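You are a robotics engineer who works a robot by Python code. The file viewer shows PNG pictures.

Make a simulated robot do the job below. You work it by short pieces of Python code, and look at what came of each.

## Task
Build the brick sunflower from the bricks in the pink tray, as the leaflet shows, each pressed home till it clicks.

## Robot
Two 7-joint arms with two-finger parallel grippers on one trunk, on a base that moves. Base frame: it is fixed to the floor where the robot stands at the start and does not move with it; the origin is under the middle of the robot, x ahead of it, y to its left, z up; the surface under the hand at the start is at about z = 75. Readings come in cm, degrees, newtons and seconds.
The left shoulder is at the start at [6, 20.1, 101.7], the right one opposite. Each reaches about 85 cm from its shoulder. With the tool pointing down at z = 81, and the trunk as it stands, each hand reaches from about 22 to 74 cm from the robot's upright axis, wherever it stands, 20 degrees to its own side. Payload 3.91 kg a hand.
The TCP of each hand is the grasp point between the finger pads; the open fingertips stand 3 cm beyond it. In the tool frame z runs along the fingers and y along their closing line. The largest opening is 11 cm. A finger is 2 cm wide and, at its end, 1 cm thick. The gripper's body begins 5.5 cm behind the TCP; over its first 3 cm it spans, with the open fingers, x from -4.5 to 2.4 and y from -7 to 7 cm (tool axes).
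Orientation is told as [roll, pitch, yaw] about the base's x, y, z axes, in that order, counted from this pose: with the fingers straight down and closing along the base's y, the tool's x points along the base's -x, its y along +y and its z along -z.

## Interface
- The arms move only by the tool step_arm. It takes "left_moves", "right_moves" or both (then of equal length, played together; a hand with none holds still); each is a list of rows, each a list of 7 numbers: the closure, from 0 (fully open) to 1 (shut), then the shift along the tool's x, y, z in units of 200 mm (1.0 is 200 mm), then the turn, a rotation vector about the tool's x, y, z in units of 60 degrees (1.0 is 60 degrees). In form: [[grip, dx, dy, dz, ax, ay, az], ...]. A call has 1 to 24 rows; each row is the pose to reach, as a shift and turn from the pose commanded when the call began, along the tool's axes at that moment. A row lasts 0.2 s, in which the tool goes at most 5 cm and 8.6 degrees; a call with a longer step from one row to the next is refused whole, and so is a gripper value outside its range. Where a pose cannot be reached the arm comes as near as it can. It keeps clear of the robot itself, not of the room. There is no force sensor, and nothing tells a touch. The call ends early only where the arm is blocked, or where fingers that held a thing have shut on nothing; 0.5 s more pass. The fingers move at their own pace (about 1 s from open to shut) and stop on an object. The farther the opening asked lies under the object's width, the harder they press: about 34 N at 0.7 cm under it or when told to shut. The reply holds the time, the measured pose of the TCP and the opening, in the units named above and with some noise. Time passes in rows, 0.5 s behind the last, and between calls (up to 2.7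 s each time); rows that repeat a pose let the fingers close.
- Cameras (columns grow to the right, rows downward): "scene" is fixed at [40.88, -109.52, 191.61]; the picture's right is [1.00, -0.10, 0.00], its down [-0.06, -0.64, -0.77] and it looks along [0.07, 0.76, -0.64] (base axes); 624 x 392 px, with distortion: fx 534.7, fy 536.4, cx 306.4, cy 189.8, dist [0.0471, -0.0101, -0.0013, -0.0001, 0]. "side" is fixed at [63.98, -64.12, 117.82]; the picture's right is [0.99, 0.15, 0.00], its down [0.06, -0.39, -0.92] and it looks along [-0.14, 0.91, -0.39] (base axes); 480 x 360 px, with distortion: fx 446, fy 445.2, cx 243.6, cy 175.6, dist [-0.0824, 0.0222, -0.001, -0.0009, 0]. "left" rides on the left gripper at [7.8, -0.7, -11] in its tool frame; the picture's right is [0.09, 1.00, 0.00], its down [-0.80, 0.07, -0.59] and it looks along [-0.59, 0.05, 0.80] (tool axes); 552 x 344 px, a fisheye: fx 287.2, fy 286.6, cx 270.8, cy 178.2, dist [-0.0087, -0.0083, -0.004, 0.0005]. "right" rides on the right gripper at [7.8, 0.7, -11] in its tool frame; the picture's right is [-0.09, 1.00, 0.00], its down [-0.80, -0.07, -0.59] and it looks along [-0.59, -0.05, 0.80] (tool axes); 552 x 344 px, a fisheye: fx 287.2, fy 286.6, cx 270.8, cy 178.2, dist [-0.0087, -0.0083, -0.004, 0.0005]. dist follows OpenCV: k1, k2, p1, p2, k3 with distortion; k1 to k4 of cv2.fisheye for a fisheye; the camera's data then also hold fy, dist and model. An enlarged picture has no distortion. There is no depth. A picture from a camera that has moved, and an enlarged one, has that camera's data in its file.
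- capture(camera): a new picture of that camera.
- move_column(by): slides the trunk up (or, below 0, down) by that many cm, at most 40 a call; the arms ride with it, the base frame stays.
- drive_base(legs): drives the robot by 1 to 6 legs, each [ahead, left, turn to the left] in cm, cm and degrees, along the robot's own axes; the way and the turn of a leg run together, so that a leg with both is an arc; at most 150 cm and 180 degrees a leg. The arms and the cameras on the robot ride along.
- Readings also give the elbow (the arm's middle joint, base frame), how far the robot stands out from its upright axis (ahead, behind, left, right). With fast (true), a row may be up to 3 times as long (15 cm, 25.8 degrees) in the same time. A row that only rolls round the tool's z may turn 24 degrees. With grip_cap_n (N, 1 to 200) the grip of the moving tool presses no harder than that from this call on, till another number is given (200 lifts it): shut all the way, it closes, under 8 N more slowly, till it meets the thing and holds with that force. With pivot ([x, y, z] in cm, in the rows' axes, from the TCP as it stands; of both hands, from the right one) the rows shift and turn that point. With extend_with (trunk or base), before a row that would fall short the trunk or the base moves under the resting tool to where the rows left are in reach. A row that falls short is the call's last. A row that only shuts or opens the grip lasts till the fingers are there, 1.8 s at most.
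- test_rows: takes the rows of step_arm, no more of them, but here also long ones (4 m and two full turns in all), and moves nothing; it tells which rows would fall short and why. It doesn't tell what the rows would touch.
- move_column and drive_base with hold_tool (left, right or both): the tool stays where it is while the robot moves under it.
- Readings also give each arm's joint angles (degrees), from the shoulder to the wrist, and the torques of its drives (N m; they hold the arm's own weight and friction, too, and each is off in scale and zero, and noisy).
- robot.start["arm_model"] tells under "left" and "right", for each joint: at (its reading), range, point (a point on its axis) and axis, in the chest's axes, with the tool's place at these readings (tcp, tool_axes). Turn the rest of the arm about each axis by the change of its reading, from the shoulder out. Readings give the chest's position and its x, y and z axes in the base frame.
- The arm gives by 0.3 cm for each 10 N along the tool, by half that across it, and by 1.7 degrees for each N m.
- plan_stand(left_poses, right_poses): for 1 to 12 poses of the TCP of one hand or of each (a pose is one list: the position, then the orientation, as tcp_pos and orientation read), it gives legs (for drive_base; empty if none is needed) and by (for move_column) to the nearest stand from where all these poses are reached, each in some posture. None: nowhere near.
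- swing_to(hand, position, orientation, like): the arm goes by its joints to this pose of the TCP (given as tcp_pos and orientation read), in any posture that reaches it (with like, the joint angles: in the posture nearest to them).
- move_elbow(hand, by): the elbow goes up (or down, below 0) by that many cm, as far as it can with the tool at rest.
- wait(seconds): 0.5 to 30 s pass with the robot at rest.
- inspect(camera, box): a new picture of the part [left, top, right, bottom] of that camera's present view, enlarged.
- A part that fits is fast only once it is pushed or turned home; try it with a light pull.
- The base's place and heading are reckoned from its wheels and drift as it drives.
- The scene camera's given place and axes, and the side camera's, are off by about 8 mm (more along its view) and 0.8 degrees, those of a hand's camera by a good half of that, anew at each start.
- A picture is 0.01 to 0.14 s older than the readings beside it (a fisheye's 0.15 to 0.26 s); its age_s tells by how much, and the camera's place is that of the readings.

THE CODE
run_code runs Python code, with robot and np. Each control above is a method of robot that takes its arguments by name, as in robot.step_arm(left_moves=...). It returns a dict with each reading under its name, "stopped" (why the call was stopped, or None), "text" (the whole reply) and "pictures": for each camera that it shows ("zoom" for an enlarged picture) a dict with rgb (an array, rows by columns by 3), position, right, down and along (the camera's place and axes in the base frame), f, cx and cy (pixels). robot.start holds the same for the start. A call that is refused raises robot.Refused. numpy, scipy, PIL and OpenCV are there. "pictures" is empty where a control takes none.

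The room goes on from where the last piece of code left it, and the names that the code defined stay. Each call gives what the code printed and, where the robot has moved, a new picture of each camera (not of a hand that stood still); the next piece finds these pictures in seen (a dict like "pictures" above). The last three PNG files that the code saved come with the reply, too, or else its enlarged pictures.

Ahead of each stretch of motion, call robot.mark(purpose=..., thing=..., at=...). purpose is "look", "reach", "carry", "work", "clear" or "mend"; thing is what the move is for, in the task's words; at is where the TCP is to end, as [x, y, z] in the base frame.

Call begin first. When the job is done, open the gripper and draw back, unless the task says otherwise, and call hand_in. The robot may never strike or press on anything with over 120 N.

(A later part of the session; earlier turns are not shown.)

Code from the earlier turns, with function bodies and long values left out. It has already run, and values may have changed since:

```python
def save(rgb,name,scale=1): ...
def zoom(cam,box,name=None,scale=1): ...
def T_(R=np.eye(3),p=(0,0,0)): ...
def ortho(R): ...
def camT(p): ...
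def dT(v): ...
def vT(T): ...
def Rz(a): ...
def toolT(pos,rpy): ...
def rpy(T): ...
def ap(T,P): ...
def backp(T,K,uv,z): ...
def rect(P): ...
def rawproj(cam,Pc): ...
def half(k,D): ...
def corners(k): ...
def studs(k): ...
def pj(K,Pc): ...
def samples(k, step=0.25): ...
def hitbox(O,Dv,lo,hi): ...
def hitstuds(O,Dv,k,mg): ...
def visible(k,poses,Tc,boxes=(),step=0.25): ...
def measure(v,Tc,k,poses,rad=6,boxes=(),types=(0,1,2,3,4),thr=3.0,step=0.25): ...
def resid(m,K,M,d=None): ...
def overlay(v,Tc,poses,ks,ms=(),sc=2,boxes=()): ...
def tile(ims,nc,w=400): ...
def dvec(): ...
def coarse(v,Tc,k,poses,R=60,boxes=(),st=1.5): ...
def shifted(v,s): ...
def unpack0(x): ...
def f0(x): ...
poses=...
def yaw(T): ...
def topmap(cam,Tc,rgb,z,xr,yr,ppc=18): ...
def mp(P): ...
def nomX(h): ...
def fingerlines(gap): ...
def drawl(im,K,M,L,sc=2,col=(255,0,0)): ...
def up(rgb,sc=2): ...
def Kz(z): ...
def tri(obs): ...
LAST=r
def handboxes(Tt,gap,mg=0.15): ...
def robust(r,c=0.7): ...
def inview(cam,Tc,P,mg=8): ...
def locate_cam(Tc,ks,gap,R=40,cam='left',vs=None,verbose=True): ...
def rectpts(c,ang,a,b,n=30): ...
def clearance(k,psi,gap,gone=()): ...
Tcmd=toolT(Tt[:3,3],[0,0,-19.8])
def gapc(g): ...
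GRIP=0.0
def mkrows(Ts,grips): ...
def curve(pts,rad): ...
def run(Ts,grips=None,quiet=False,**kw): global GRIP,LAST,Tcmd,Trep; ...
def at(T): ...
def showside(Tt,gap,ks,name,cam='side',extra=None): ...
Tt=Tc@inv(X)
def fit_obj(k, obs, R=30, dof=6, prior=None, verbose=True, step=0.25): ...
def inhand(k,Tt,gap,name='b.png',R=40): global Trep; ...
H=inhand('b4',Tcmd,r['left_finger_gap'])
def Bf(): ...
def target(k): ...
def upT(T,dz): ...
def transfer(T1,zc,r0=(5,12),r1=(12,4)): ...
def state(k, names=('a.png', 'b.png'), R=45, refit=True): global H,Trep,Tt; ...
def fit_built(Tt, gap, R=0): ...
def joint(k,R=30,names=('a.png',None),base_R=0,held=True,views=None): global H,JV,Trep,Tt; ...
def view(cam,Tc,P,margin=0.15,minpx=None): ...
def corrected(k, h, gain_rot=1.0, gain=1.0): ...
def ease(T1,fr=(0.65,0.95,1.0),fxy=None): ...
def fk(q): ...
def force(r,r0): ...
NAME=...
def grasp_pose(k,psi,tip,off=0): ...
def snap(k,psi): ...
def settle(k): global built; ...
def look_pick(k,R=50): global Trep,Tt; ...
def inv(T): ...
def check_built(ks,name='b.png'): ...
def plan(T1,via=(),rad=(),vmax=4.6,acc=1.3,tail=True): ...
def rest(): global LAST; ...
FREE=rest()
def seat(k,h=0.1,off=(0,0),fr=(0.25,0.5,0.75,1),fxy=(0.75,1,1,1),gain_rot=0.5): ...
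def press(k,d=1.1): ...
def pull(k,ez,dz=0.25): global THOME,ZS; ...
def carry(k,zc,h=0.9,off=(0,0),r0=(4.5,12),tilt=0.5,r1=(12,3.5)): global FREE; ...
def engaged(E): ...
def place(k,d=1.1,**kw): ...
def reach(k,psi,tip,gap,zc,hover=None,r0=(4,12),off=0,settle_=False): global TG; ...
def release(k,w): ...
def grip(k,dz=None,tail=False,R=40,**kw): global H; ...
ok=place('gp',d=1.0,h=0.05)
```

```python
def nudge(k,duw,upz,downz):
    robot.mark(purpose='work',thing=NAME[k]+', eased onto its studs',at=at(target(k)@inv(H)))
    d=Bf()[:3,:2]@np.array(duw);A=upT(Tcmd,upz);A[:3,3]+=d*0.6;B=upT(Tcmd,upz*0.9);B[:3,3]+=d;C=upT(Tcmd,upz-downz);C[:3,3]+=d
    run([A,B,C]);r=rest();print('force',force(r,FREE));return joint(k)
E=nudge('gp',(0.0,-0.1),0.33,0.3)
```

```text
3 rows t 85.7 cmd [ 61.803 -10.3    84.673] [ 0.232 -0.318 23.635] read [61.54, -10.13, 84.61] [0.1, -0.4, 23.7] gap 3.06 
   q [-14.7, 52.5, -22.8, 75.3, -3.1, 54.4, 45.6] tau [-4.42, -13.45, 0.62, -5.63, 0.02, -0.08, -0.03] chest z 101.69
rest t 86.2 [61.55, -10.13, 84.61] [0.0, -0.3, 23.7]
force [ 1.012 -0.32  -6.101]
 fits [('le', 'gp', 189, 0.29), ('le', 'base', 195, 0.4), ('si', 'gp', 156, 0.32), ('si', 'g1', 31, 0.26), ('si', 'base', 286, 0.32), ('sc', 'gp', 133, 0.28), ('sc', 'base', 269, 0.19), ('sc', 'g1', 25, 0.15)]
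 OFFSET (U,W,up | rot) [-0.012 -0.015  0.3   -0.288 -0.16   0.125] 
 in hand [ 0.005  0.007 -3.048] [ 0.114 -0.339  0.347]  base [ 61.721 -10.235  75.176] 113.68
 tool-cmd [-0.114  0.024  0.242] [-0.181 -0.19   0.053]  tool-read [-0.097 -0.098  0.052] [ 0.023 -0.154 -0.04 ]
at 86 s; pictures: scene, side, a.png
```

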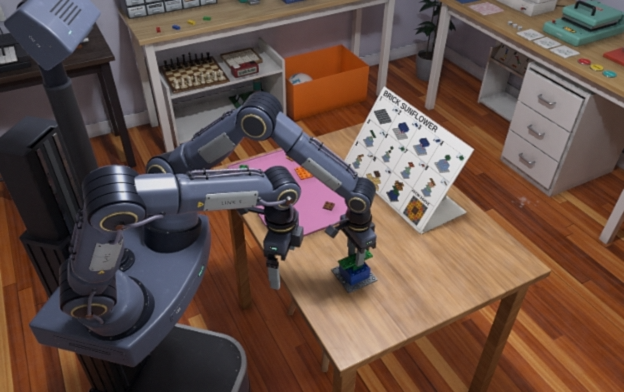

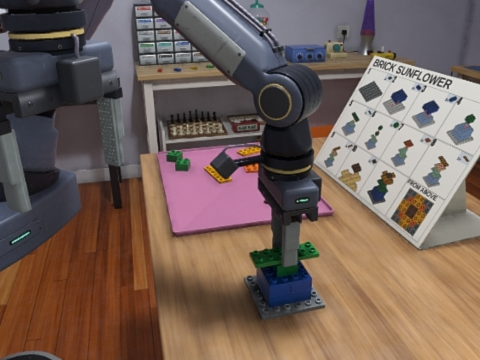

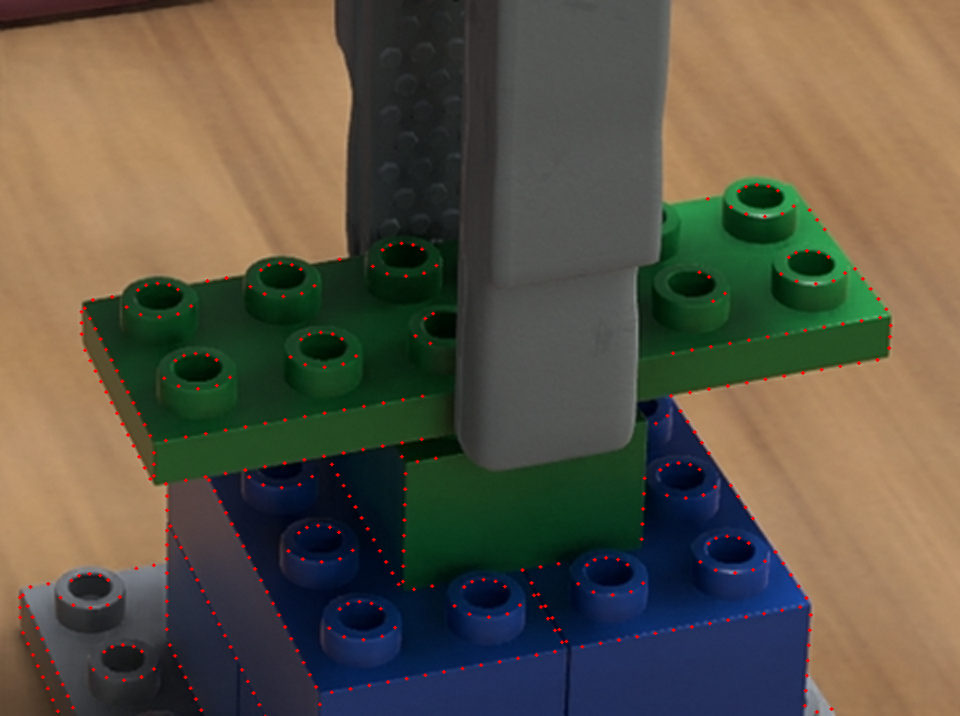

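```python
E=press('gp',1.05)
if E[2]<0.06: E=pull('gp',0.05,0.3)
```

```text
4 rows t 87.0 cmd [ 61.803 -10.3    83.623] [ 0.232 -0.318 23.635] read [61.55, -10.34, 84.45] [0.1, -0.3, 23.7] gap 3.06 
   q [-14.4, 53.1, -22.7, 74.9, -3.0, 54.3, 45.5] tau [-2.28, -7.15, 0.97, -3.26, 0.23, -1.17, -0.12] chest z 101.69
force [  4.754  -1.283 -21.326]
 fits [('le', 'gp', 189, 0.3), ('le', 'base', 195, 0.42), ('si', 'gp', 156, 0.3), ('si', 'g1', 25, 0.16), ('si', 'base', 289, 0.3), ('sc', 'gp', 125, 0.21), ('sc', 'base', 269, 0.19), ('sc', 'g1', 18, 0.17)]
 OFFSET (U,W,up | rot) [-0.007 -0.01  -0.004 -0.186 -0.119  0.157] 
 in hand [ 0.009  0.009 -3.058] [ 0.121 -0.263  0.395]  base [ 61.722 -10.242  75.175] 113.67
 tool-cmd [-0.111  0.019  0.998] [-0.155 -0.197  0.075]  tool-read [-0.092  0.008  0.062] [-0.009 -0.164 -0.047]
rest t 88.5 [61.76, -10.34, 84.77] [0.1, -0.3, 23.7]
force [ 0.23  -0.074  0.212]
 fits [('le', 'gp', 188, 0.26), ('le', 'base', 201, 0.39), ('si', 'gp', 160, 0.31), ('si', 'g1', 26, 0.46), ('si', 'base', 291, 0.26), ('sc', 'gp', 127, 0.31), ('sc', 'base', 271, 0.17), ('sc', 'g1', 22, 0.17)]
 OFFSET (U,W,up | rot) [-0.009 -0.019  0.011 -0.293 -0.047  0.141] 
 in hand [ 0.004  0.005 -3.042] [ 0.112 -0.41   0.426]  base [ 61.797 -10.191  75.461] 113.63
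 tool-cmd [-0.029  0.066  0.036] [-0.115 -0.156  0.027]  tool-read [-0.157  0.071 -0.057] [-0.004 -0.162 -0.056]
 base plate lifted by 0.285
at 89 s; pictures: scene, side, b.png, a.png
```

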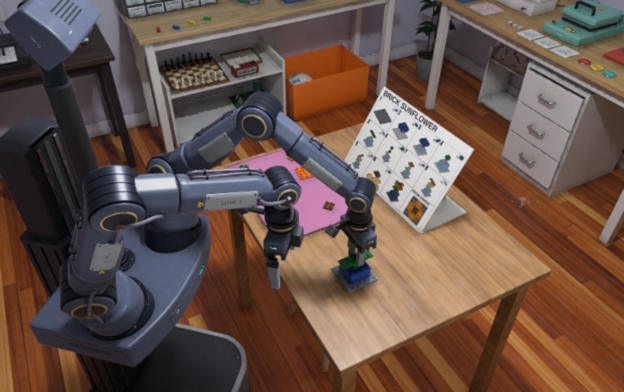

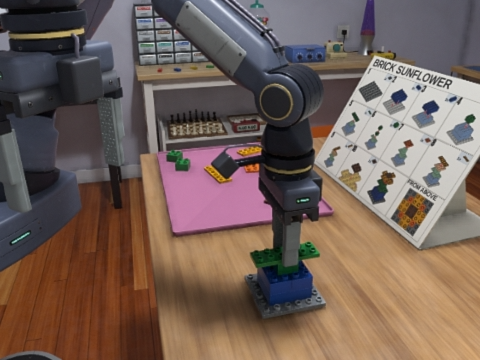

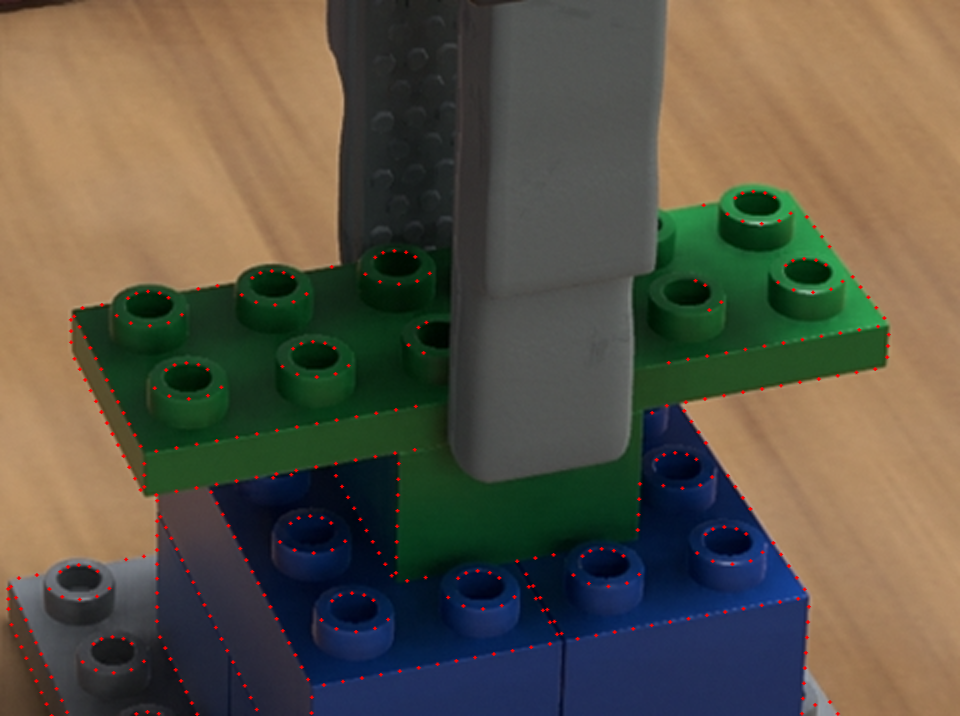

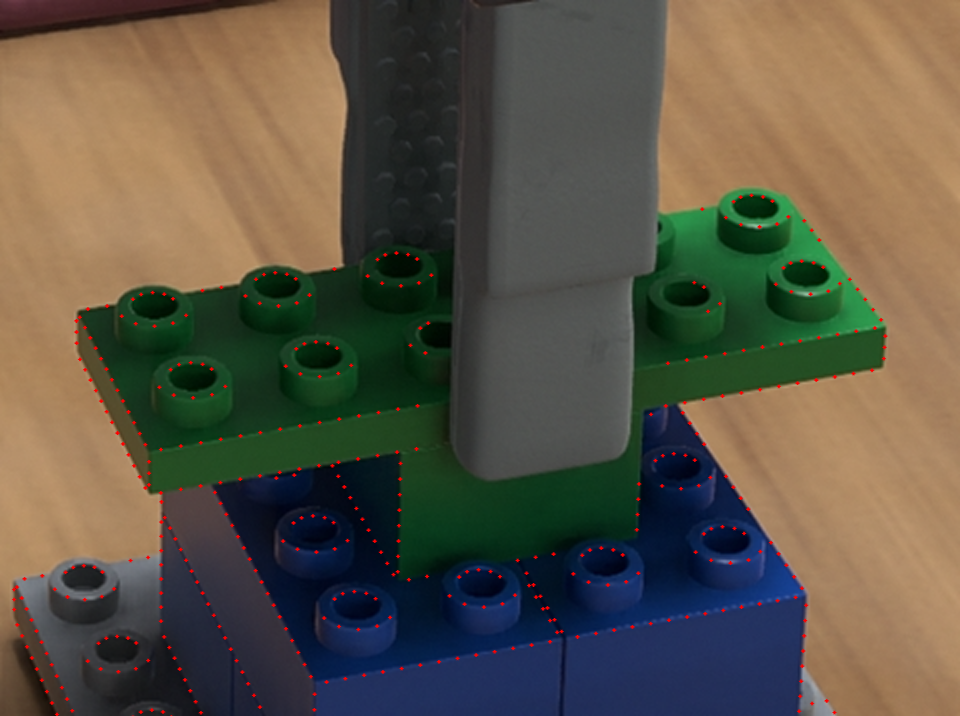

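```python
release('gp',4.8)
reach('g2',3.2,0.7,4.8,(91,86))
fit_built(Tt,8,R=10);settle('gp');check_built(['g1','gp'])
```

```text
18 rows t 93.4 cmd [34.026 34.052 81.922] [0.    0.    3.178] read [33.75, 34.2, 81.73] [0.0, 0.1, 3.3] gap 4.77 
   q [44.3, 17.2, -31.3, 117.2, 6.3, 28.8, -54.7] tau [-1.29, -10.75, 0.15, -3.96, -0.11, -0.1, 0.0] chest z 101.71
cam fit {'g2': ((-3, 4), 109, 0.65), 'g3': ((-1, 1), 90, 0.34), 'y1': ((-1, 1), 85, 0.17)}
 tool-cmd [-0.057  0.25   0.091] [ 0.048 -0.156  0.117]  tool-rep [-0.025  0.024 -0.025] [-0.045 -0.107 -0.087]
 base plate [ 61.795 -10.301] 113.71 moved [-0.002 -0.11 ] [0.22, 0.23]
g1 against its place [ 0.029  0.018 -0.     0.897 -0.34  -0.252]
gp against its place [ 0.001 -0.013  0.002  0.236 -0.001  0.169]
at 93 s; pictures: scene, left, side, a.png, b.png
```

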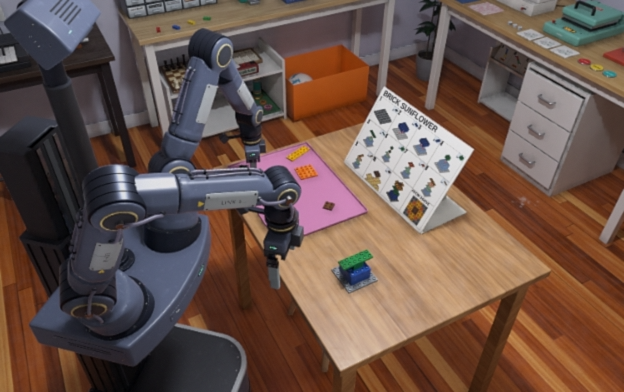

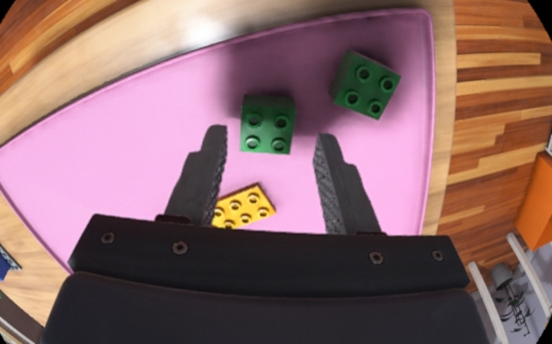

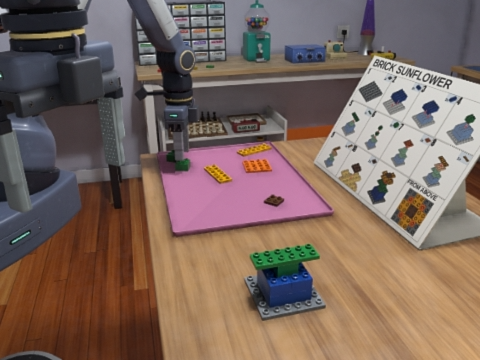

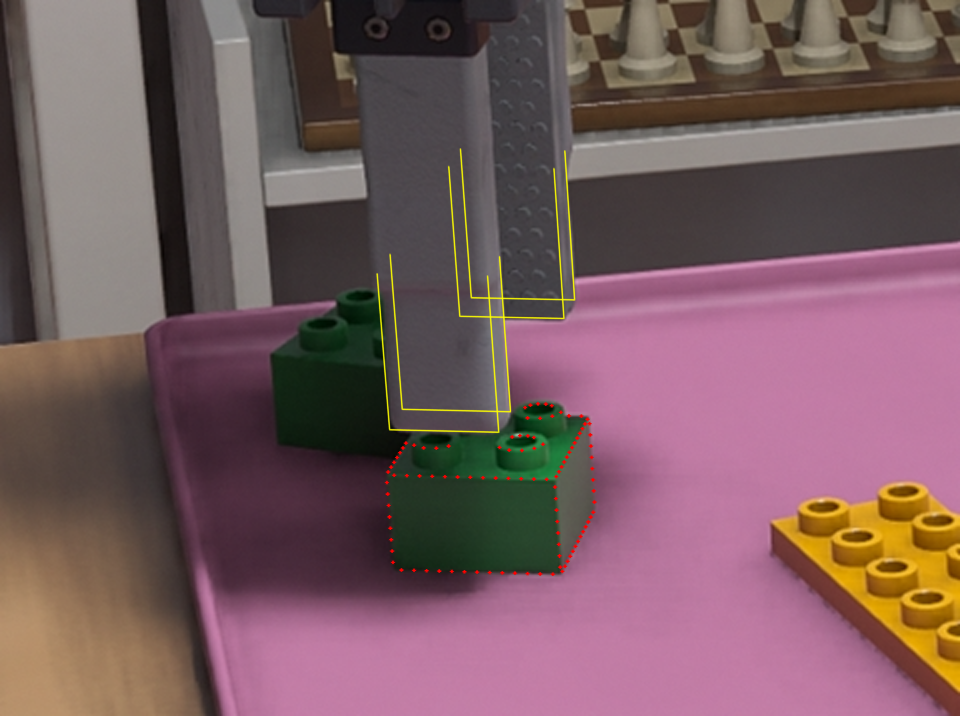

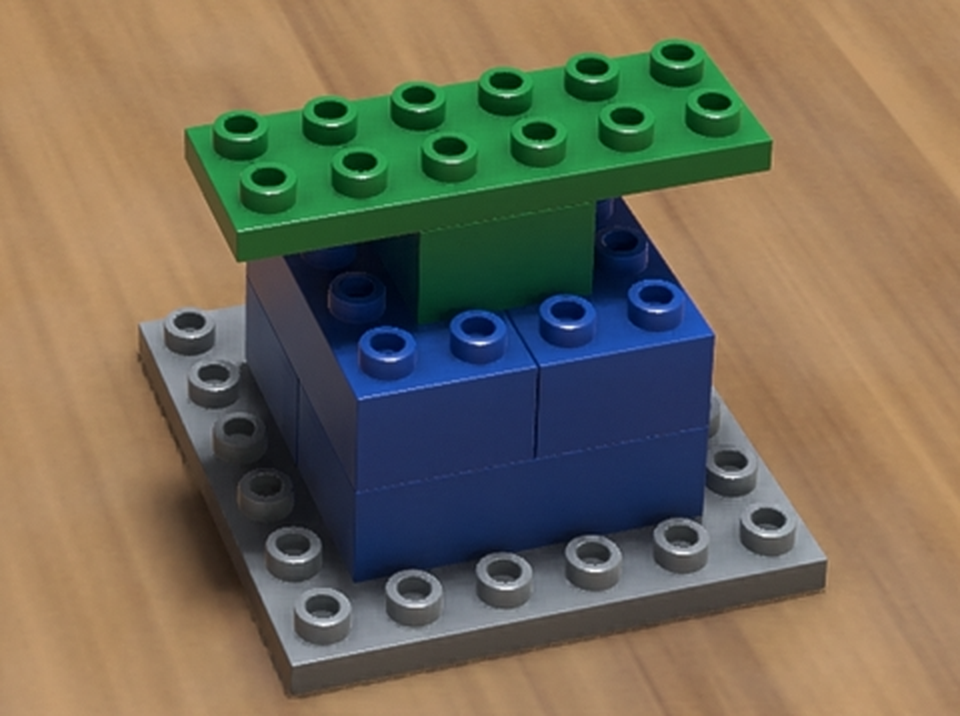

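```python
grip('g2',dz=0.07)
assert 2.9<LAST['left_finger_gap']<3.25
E=carry('g2',(86,92),h=0.8,off=(0.08,0),tilt=0.3)
```

```text
5 rows t 95.4 cmd [34.083 33.802 79.208] [0.    0.    3.178] read [33.82, 33.92, 79.11] [0.0, 0.3, 3.5] gap 3.05 
   q [47.1, 21.7, -28.5, 117.2, 9.5, 24.7, -56.9] tau [-1.11, -11.57, 0.07, -3.83, -0.05, -0.04, -0.08] chest z 101.71
 fit g2 [(4, -13)] [(125, 0.37)]
 in hand (x ahead, z up): [-0.086  0.017 -3.813] [89.681 -0.153  0.457] rep [33.97  33.947 79.033] [0.05  0.276 3.467]
goal [ 61.873 -10.288  86.021] [ 0.046 -0.137 24.03 ]
18 rows t 99.3 cmd [ 61.946 -10.256  86.821] [ 0.046 -0.137 24.03 ] read [61.84, -10.41, 86.73] [0.2, 0.0, 24.2] gap 3.05 
   q [-15.7, 51.3, -24.1, 73.5, -1.9, 57.9, 45.2] tau [-5.48, -16.67, 0.58, -6.56, -0.05, -0.13, -0.1] chest z 101.76
rest t 99.8 [61.82, -10.42, 86.77] [0.2, 0.0, 24.2]
 fits [('le', 'g2', 83, 0.58), ('le', 'base', 178, 0.3), ('le', 'gp', 109, 0.44), ('si', 'g2', 63, 0.15), ('si', 'gp', 187, 0.38), ('si', 'base', 292, 0.33), ('sc', 'g2', 67, 0.15), ('sc', 'base', 268, 0.18), ('sc', 'gp', 156, 0.34)]
 OFFSET (U,W,up | rot) [ 0.049 -0.059  1.019 -0.065 -0.284  0.088] 
 in hand [-0.13  -0.001 -3.728] [89.581 -0.252 -0.282]  base [ 61.797 -10.304  75.176] 113.72
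 tool-cmd [ 0.043 -0.038  0.134] [0.139 0.136 0.201]  tool-read [-0.011  0.037 -0.035] [-0.016 -0.045 -0.018]
at 100 s; pictures: scene, left, side, a.png, b.png
```

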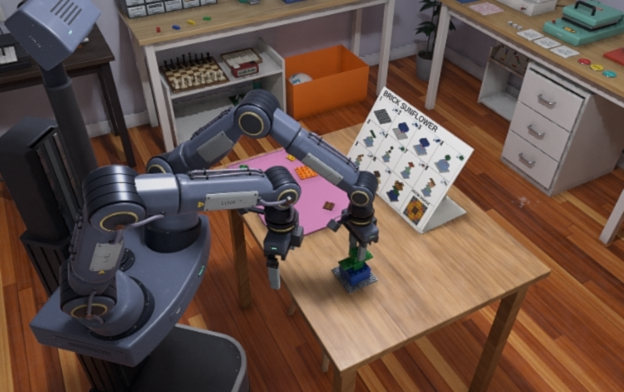

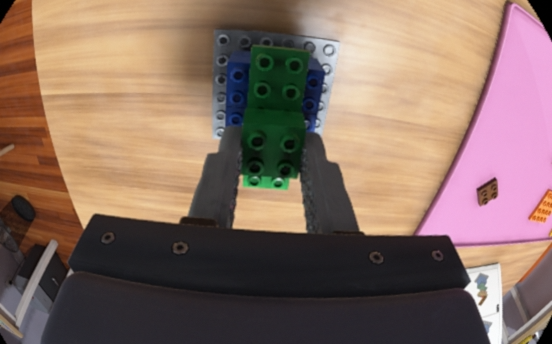

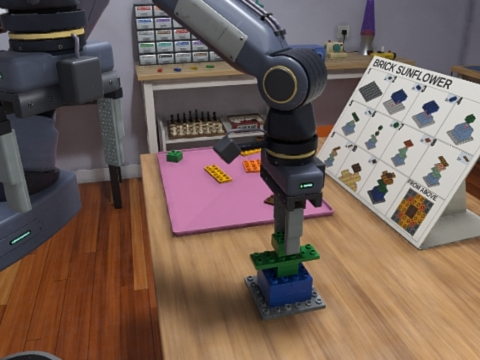

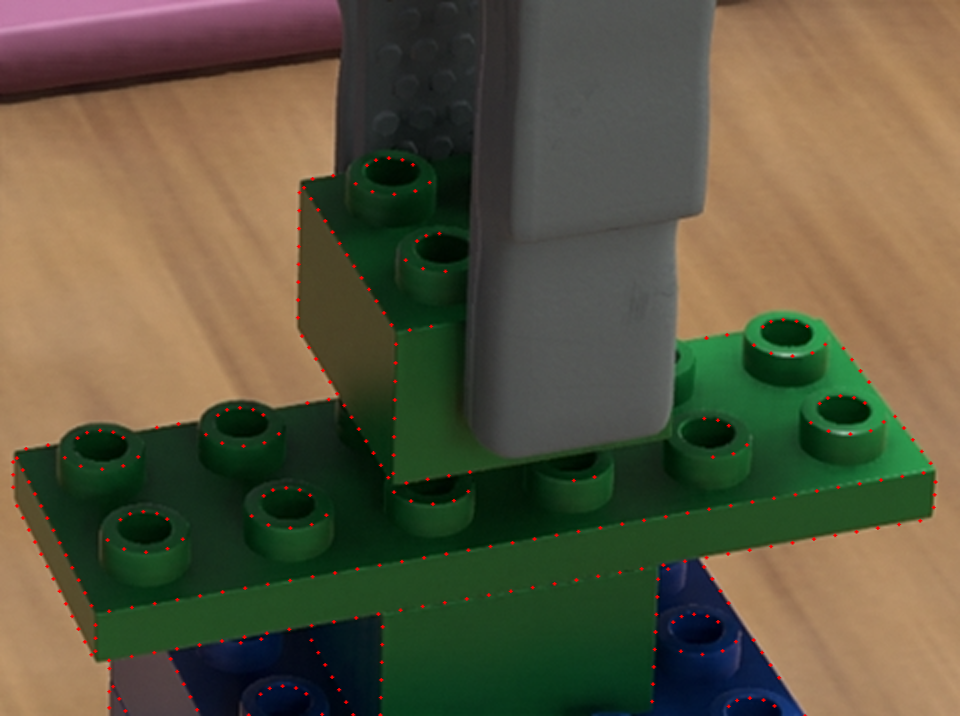

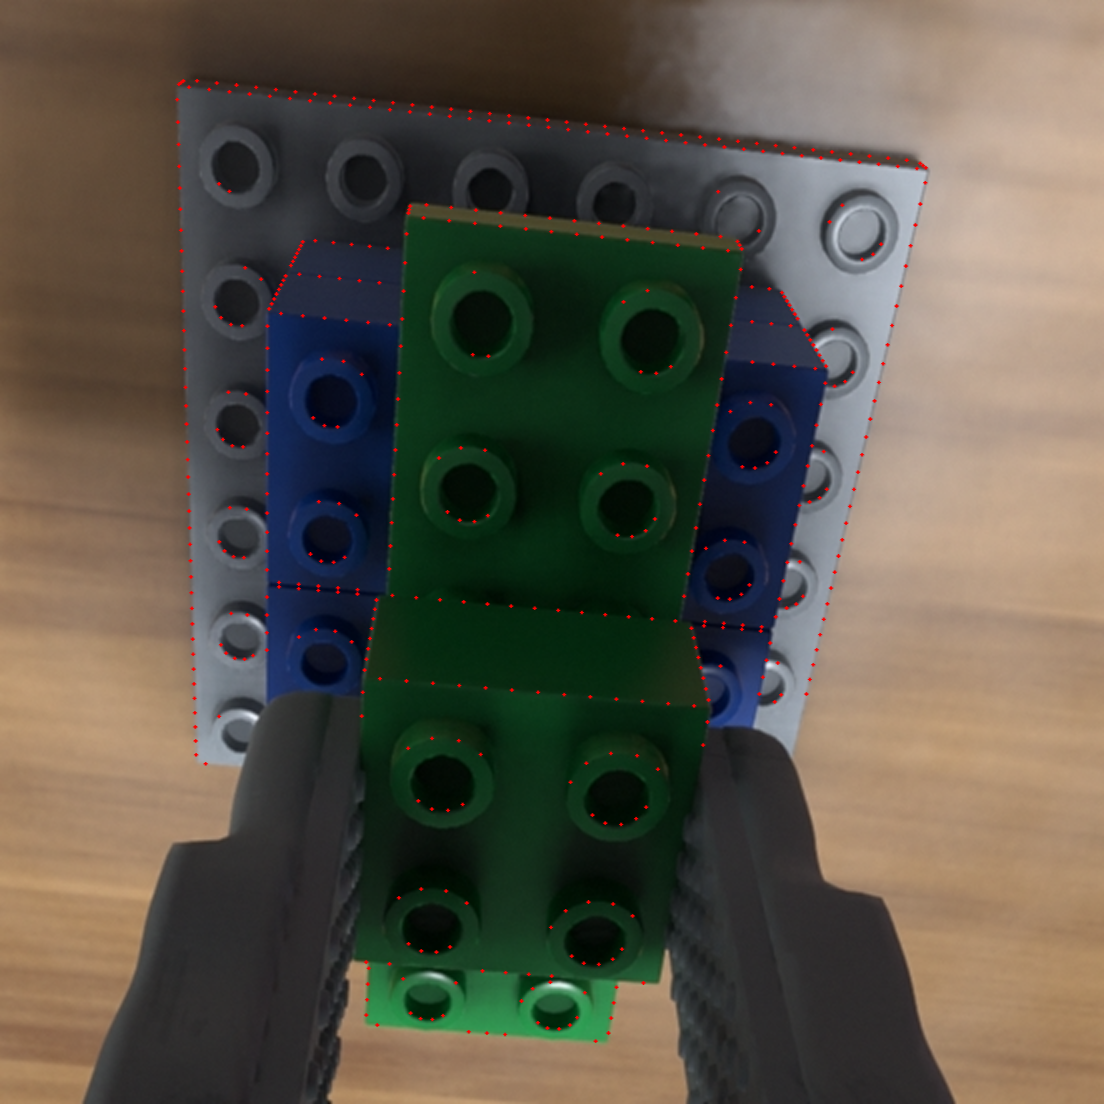

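```python
def place(k,d=1.1,**kw):
    E=seat(k,**kw)
    if not engaged(E): print('NOT ENGAGED');return False
    return finish(k,d)
def finish(k,d):
    E=press(k,d)
    if E[2]>0.06: print('NOT HOME');return False
    E=pull(k,0.05,0.28)
    return E[2]<0.06 and poses['base'][2,3]-75.176>0.07
ok=place('g2',d=1.05,h=0.1,gain_rot=0,fr=(0.3,0.6,0.82,1));print(ok)
```

```text
4 rows t 100.8 cmd [ 61.877 -10.222  85.902] [ 0.046 -0.137 24.03 ] read [61.7, -10.27, 86.04] [0.1, 0.0, 24.2] gap 3.05 
   q [-15.6, 51.6, -24.0, 74.3, -1.8, 56.7, 45.1] tau [-3.7, -11.43, 0.79, -4.98, 0.11, -0.42, -0.09] chest z 101.86
rest t 101.3 [61.7, -10.27, 86.04] [0.2, 0.0, 24.2]
force [ 1.635 -0.582 -9.573]
 fits [('le', 'g2', 85, 0.5), ('le', 'base', 188, 0.33), ('le', 'gp', 113, 0.41), ('si', 'g2', 63, 0.22), ('si', 'gp', 184, 0.4), ('si', 'base', 291, 0.31), ('sc', 'g2', 63, 0.18), ('sc', 'base', 268, 0.21), ('sc', 'gp', 154, 0.35)]
 OFFSET (U,W,up | rot) [-0.059  0.141  0.413  0.167 -0.341  0.196] 
 in hand [-0.115  0.03  -3.76 ] [89.685  0.055 -0.274]  base [ 61.798 -10.305  75.176] 113.72
 tool-cmd [-0.073  0.035  0.478] [0.064 0.069 0.203]  tool-read [-0.112  0.039  0.068] [-0.026 -0.057  0.002]
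NOT ENGAGED
False
at 101 s; pictures: scene, left, side, a.png
```

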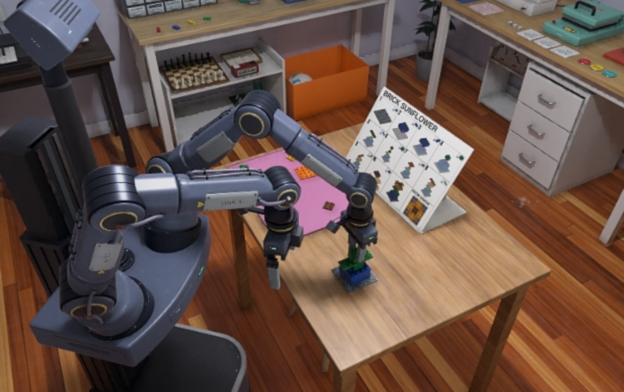

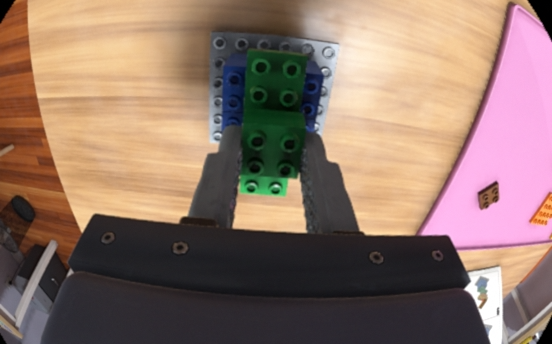

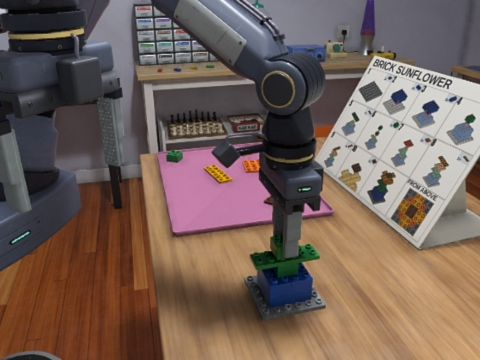

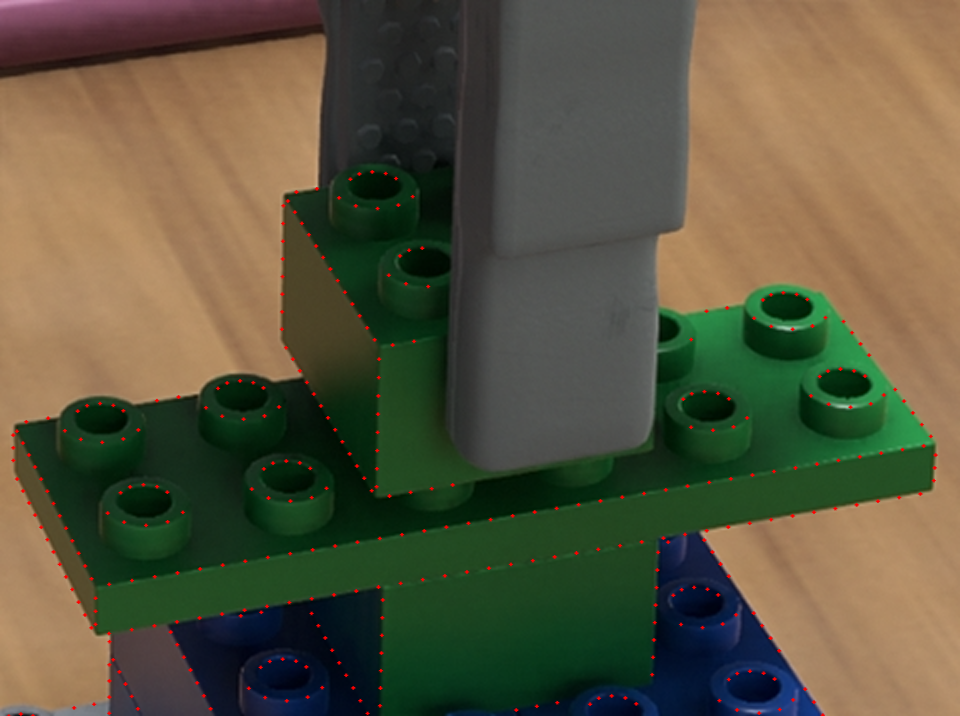

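```python
E=nudge('g2',(0.03,-0.14),0.42,0.33)
if engaged(E): print(finish('g2',1.1))
```

```text
3 rows t 102.1 cmd [ 61.961 -10.338  85.992] [ 0.046 -0.137 24.03 ] read [61.68, -10.34, 86.13] [0.2, 0.0, 24.2] gap 3.05 
   q [-15.6, 51.9, -24.0, 74.0, -1.8, 56.9, 45.2] tau [-4.44, -13.34, 0.7, -5.39, 0.04, -0.19, -0.05] chest z 101.85
rest t 102.6 [61.68, -10.34, 86.13] [0.2, 0.0, 24.2]
force [ 0.305 -0.296 -5.663]
 fits [('le', 'g2', 83, 0.65), ('le', 'base', 186, 0.32), ('le', 'gp', 115, 0.38), ('si', 'g2', 65, 0.17), ('si', 'gp', 181, 0.4), ('si', 'base', 291, 0.32), ('sc', 'g2', 65, 0.18), ('sc', 'base', 268, 0.18), ('sc', 'gp', 141, 0.35)]
 OFFSET (U,W,up | rot) [ 0.005 -0.005  0.319  0.246 -0.301  0.052] 
 in hand [-0.125  0.018 -3.745] [89.677  0.068 -0.244]  base [ 61.781 -10.348  75.176] 113.84
 tool-cmd [-0.05   0.01   0.279] [0.13  0.078 0.179]  tool-read [-0.014 -0.068 -0.023] [-0.013 -0.074 -0.055]
4 rows t 103.6 cmd [ 61.961 -10.338  84.892] [ 0.046 -0.137 24.03 ] read [61.74, -10.34, 85.78] [0.2, 0.0, 24.2] gap 3.05 
   q [-15.3, 52.5, -23.9, 73.6, -1.7, 56.7, 45.1] tau [-2.27, -5.49, 1.19, -2.12, 0.4, -1.04, -0.09] chest z 101.65
force [  4.068  -1.964 -24.611]
 fits [('le', 'g2', 85, 0.77), ('le', 'base', 190, 0.28), ('le', 'gp', 116, 0.34), ('si', 'g2', 62, 0.2), ('si', 'gp', 164, 0.39), ('si', 'base', 291, 0.3), ('sc', 'g2', 58, 0.29), ('sc', 'base', 268, 0.21), ('sc', 'gp', 133, 0.32)]
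 OFFSET (U,W,up | rot) [ 0.011  0.005 -0.01   0.319 -0.279  0.015] 
 in hand [-0.121  0.03  -3.757] [89.662  0.139 -0.195]  base [ 61.783 -10.354  75.175] 113.83
 tool-cmd [-0.048  0.003  1.062] [0.132 0.051 0.157]  tool-read [-0.06  -0.04   0.017] [-0.071 -0.083 -0.016]
rest t 105.0 [61.74, -10.36, 86.1] [0.3, 0.0, 24.2]
force [ 0.068  0.035 -0.037]
 fits [('le', 'g2', 85, 0.82), ('le', 'base', 188, 0.38), ('le', 'gp', 117, 0.31), ('si', 'g2', 56, 0.18), ('si', 'gp', 164, 0.38), ('si', 'base', 294, 0.29), ('sc', 'g2', 58, 0.28), ('sc', 'base', 267, 0.19), ('sc', 'gp', 134, 0.32)]
 OFFSET (U,W,up | rot) [ 0.001 -0.023  0.01  -0.158 -0.159  0.004] 
 in hand [-0.132 -0.    -3.739] [89.646 -0.334 -0.111]  base [ 61.78  -10.344  75.499] 113.85
 tool-cmd [-0.048  0.016  0.096] [0.13  0.09  0.173]  tool-read [-0.032  0.017 -0.007] [-0.056 -0.07  -0.041]
 base plate lifted by 0.323
True
at 105 s; pictures: scene, side, b.png, a.png
```

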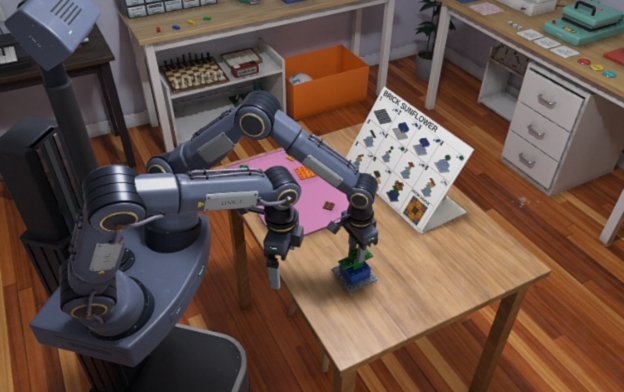

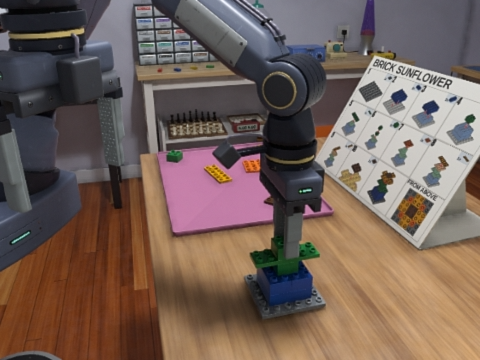

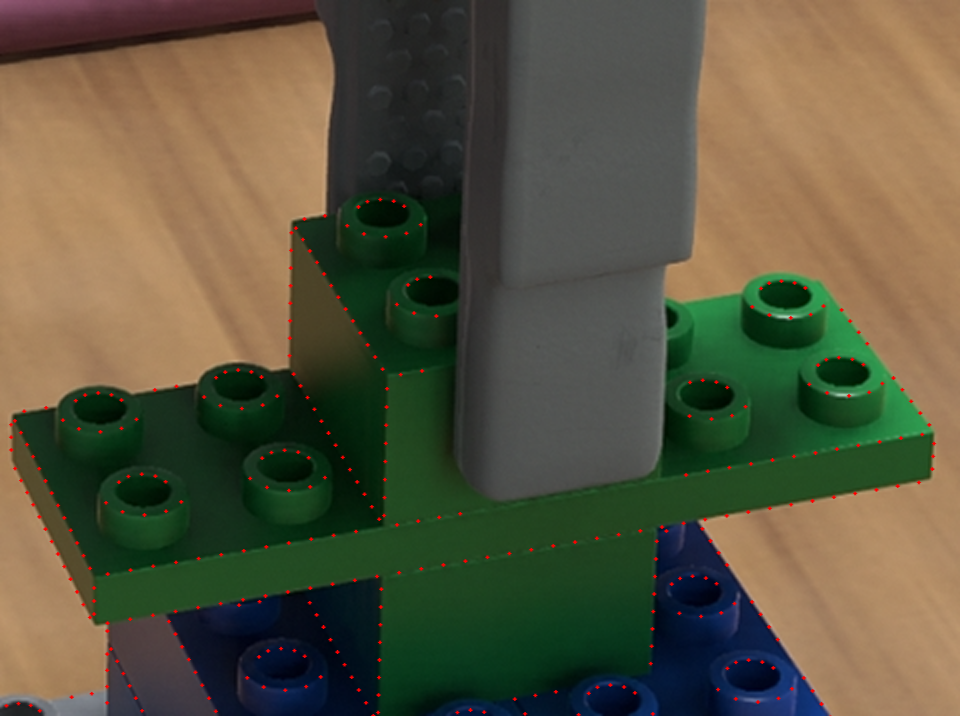

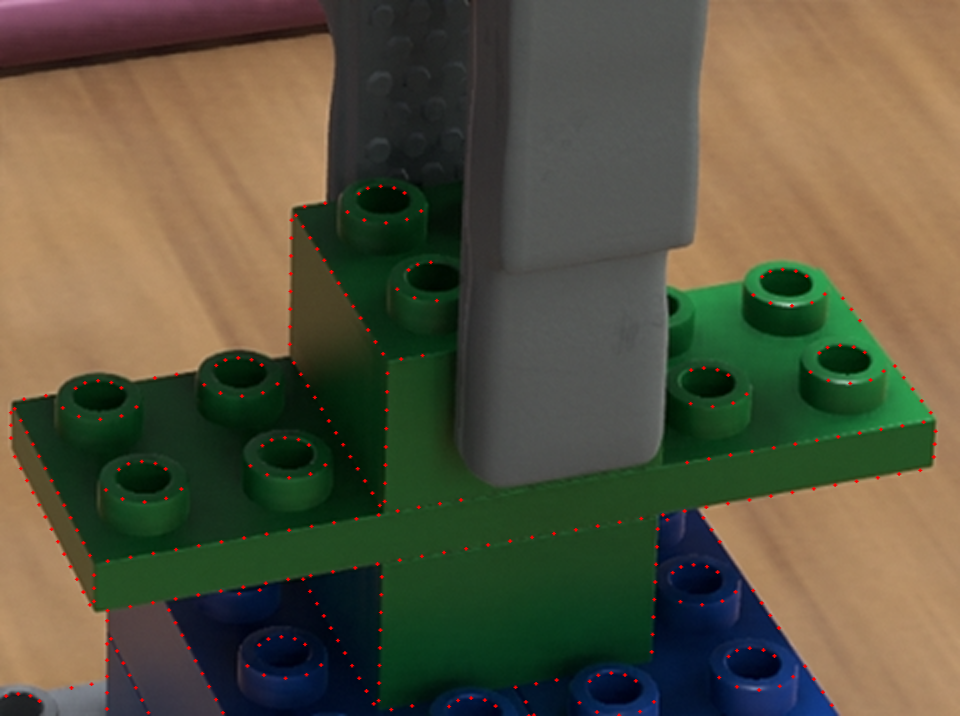

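```python
release('g2',4.8)
reach('g3',-10.1,0.75,4.8,(92.5,86))
fit_built(Tt,8,R=10);settle('g2');check_built(['gp','g2'])
```

```text
19 rows t 110.0 cmd [30.335 39.41  81.922] [  0.      0.    -10.113] read [30.18, 39.36, 81.88] [-0.2, 0.0, -10.0] gap 4.81 
   q [53.8, 19.1, -33.0, 111.8, 15.2, 32.9, -85.2] tau [-1.1, -11.86, -0.35, -4.18, -0.19, -0.14, 0.0] chest z 101.76
cam fit {'g3': ((-12, 8), 108, 0.43)}
 tool-cmd [-0.048  0.133  0.15 ] [-0.008 -0.01   0.075]  tool-rep [-0.086  0.098  0.042] [ 0.229  0.082 -0.099]
 base plate [ 61.803 -10.267] 113.87 moved [0.023 0.077] [0.22, 0.23]
gp against its place [-0.002 -0.006  0.     0.245 -0.189  0.186]
g2 against its place [-0.025  0.009  0.012 -0.261 -0.017  0.131]
at 110 s; pictures: scene, left, side, a.png, b.png
```

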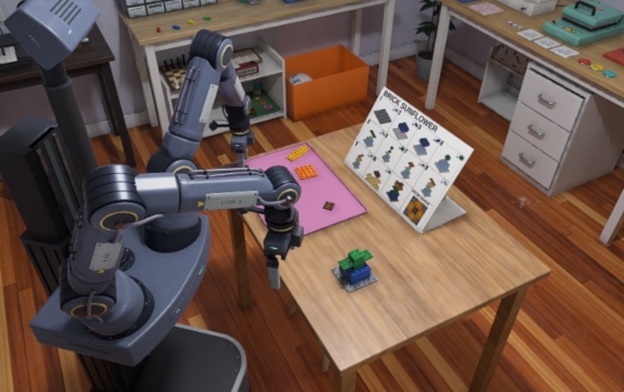

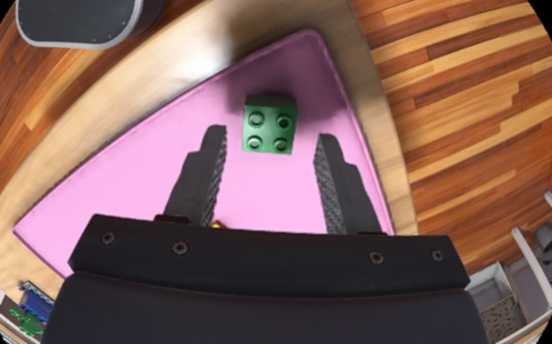

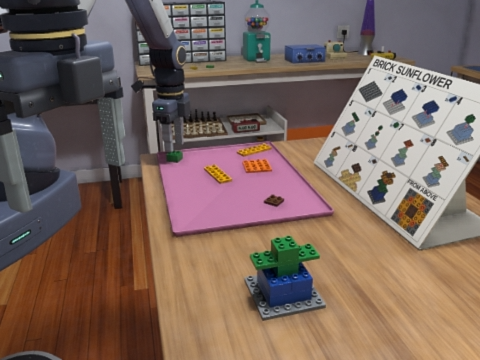

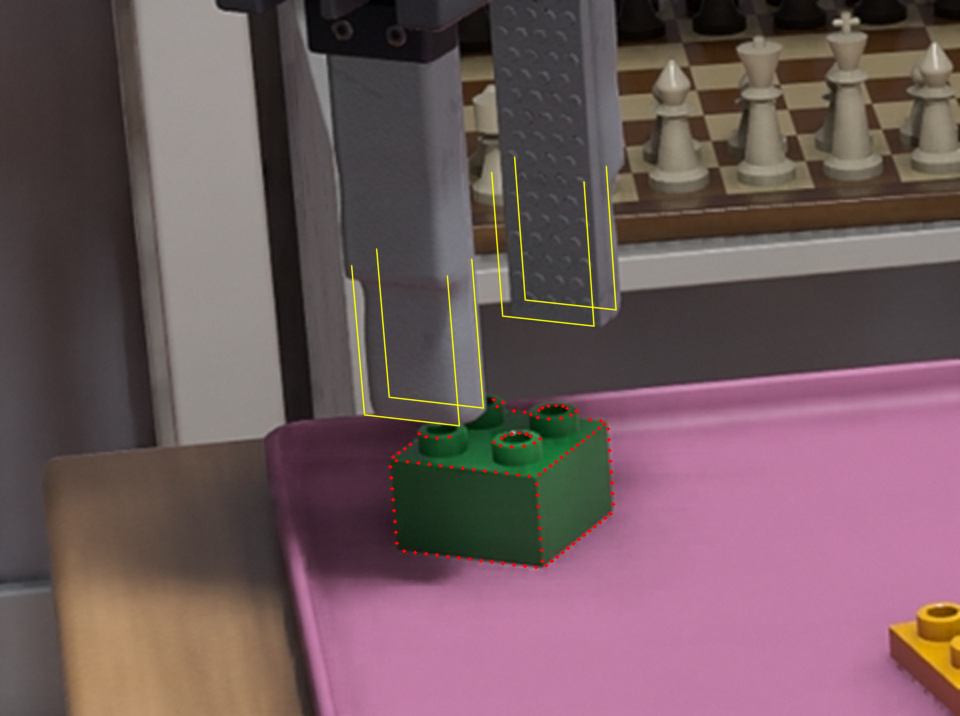

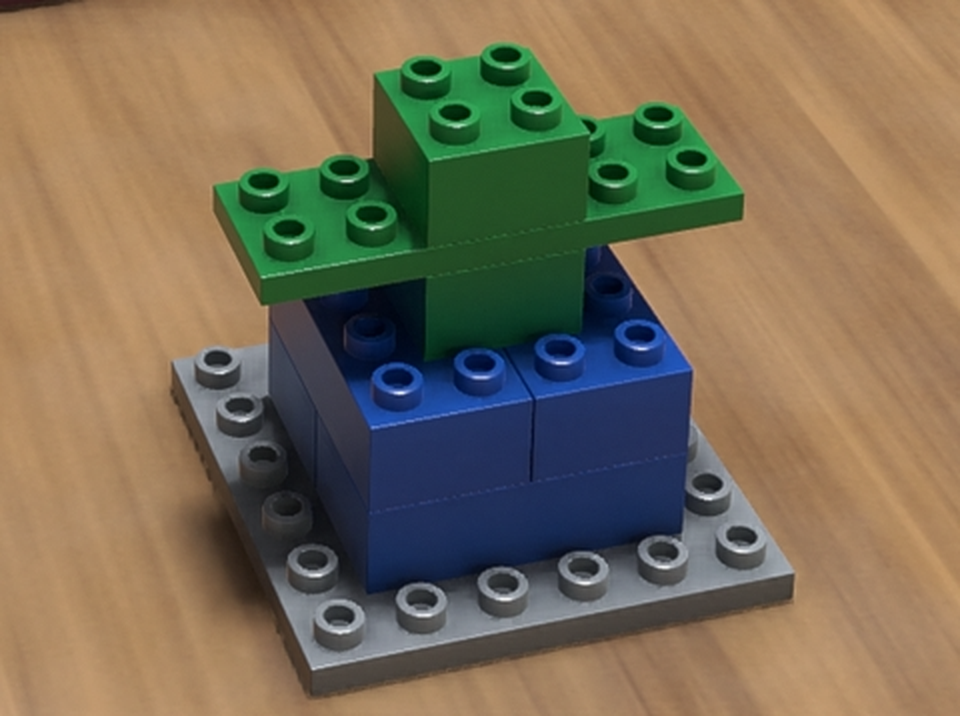

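```python
Tt[0,3]+=0.08
grip('g3',dz=0.1)
assert 2.9<LAST['left_finger_gap']<3.25
E=carry('g3',(86,93.5),h=0.75,off=(0.08,-0.04),tilt=0.3)
```

```text
5 rows t 112.1 cmd [30.303 39.277 79.228] [  0.      0.    -10.113] read [30.0, 39.3, 79.23] [0.0, 0.2, -10.0] gap 3.06 
   q [56.7, 23.0, -30.2, 112.3, 18.5, 28.4, -87.9] tau [-0.56, -12.84, -0.32, -4.09, 0.0, -0.02, -0.13] chest z 101.76
 fit g3 [(0, 9)] [(129, 0.73)]
 in hand (x ahead, z up): [ 0.147  0.026 -3.855] [89.887  0.23   0.708] rep [30.135 39.42  79.051] [ 0.154  0.229 -9.94 ]
goal [ 61.664 -10.352  87.982] [-0.069 -0.212 23.986]
19 rows t 116.2 cmd [ 61.753 -10.357  88.732] [-0.069 -0.212 23.986] read [61.6, -10.51, 88.6] [-0.3, -0.4, 23.8] gap 3.06 
   q [-16.4, 48.9, -23.3, 74.2, -3.1, 59.2, 45.6] tau [-4.96, -15.63, 0.66, -6.85, -0.03, -0.1, -0.11] chest z 101.67
rest t 116.7 [61.59, -10.49, 88.62] [-0.3, -0.2, 23.6]
 fits [('le', 'g3', 80, 0.47), ('le', 'base', 193, 0.31), ('le', 'g2', 43, 1.17), ('si', 'g3', 63, 0.18), ('si', 'g2', 79, 0.46), ('si', 'base', 287, 0.35), ('sc', 'g3', 59, 0.17), ('sc', 'base', 270, 0.21), ('sc', 'g2', 63, 0.36)]
 OFFSET (U,W,up | rot) [ 0.028 -0.032  0.891 -0.227 -0.459 -0.465] 
 in hand [ 0.113  0.002 -3.788] [89.653 -0.099 -0.131]  base [ 61.804 -10.266  75.176] 113.9
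 tool-cmd [-0.038  0.024  0.074] [-0.06  -0.115 -0.204]  tool-read [-0.058  0.046  0.013] [ 0.107 -0.084  0.069]
at 117 s; pictures: scene, left, side, a.png, b.png
```

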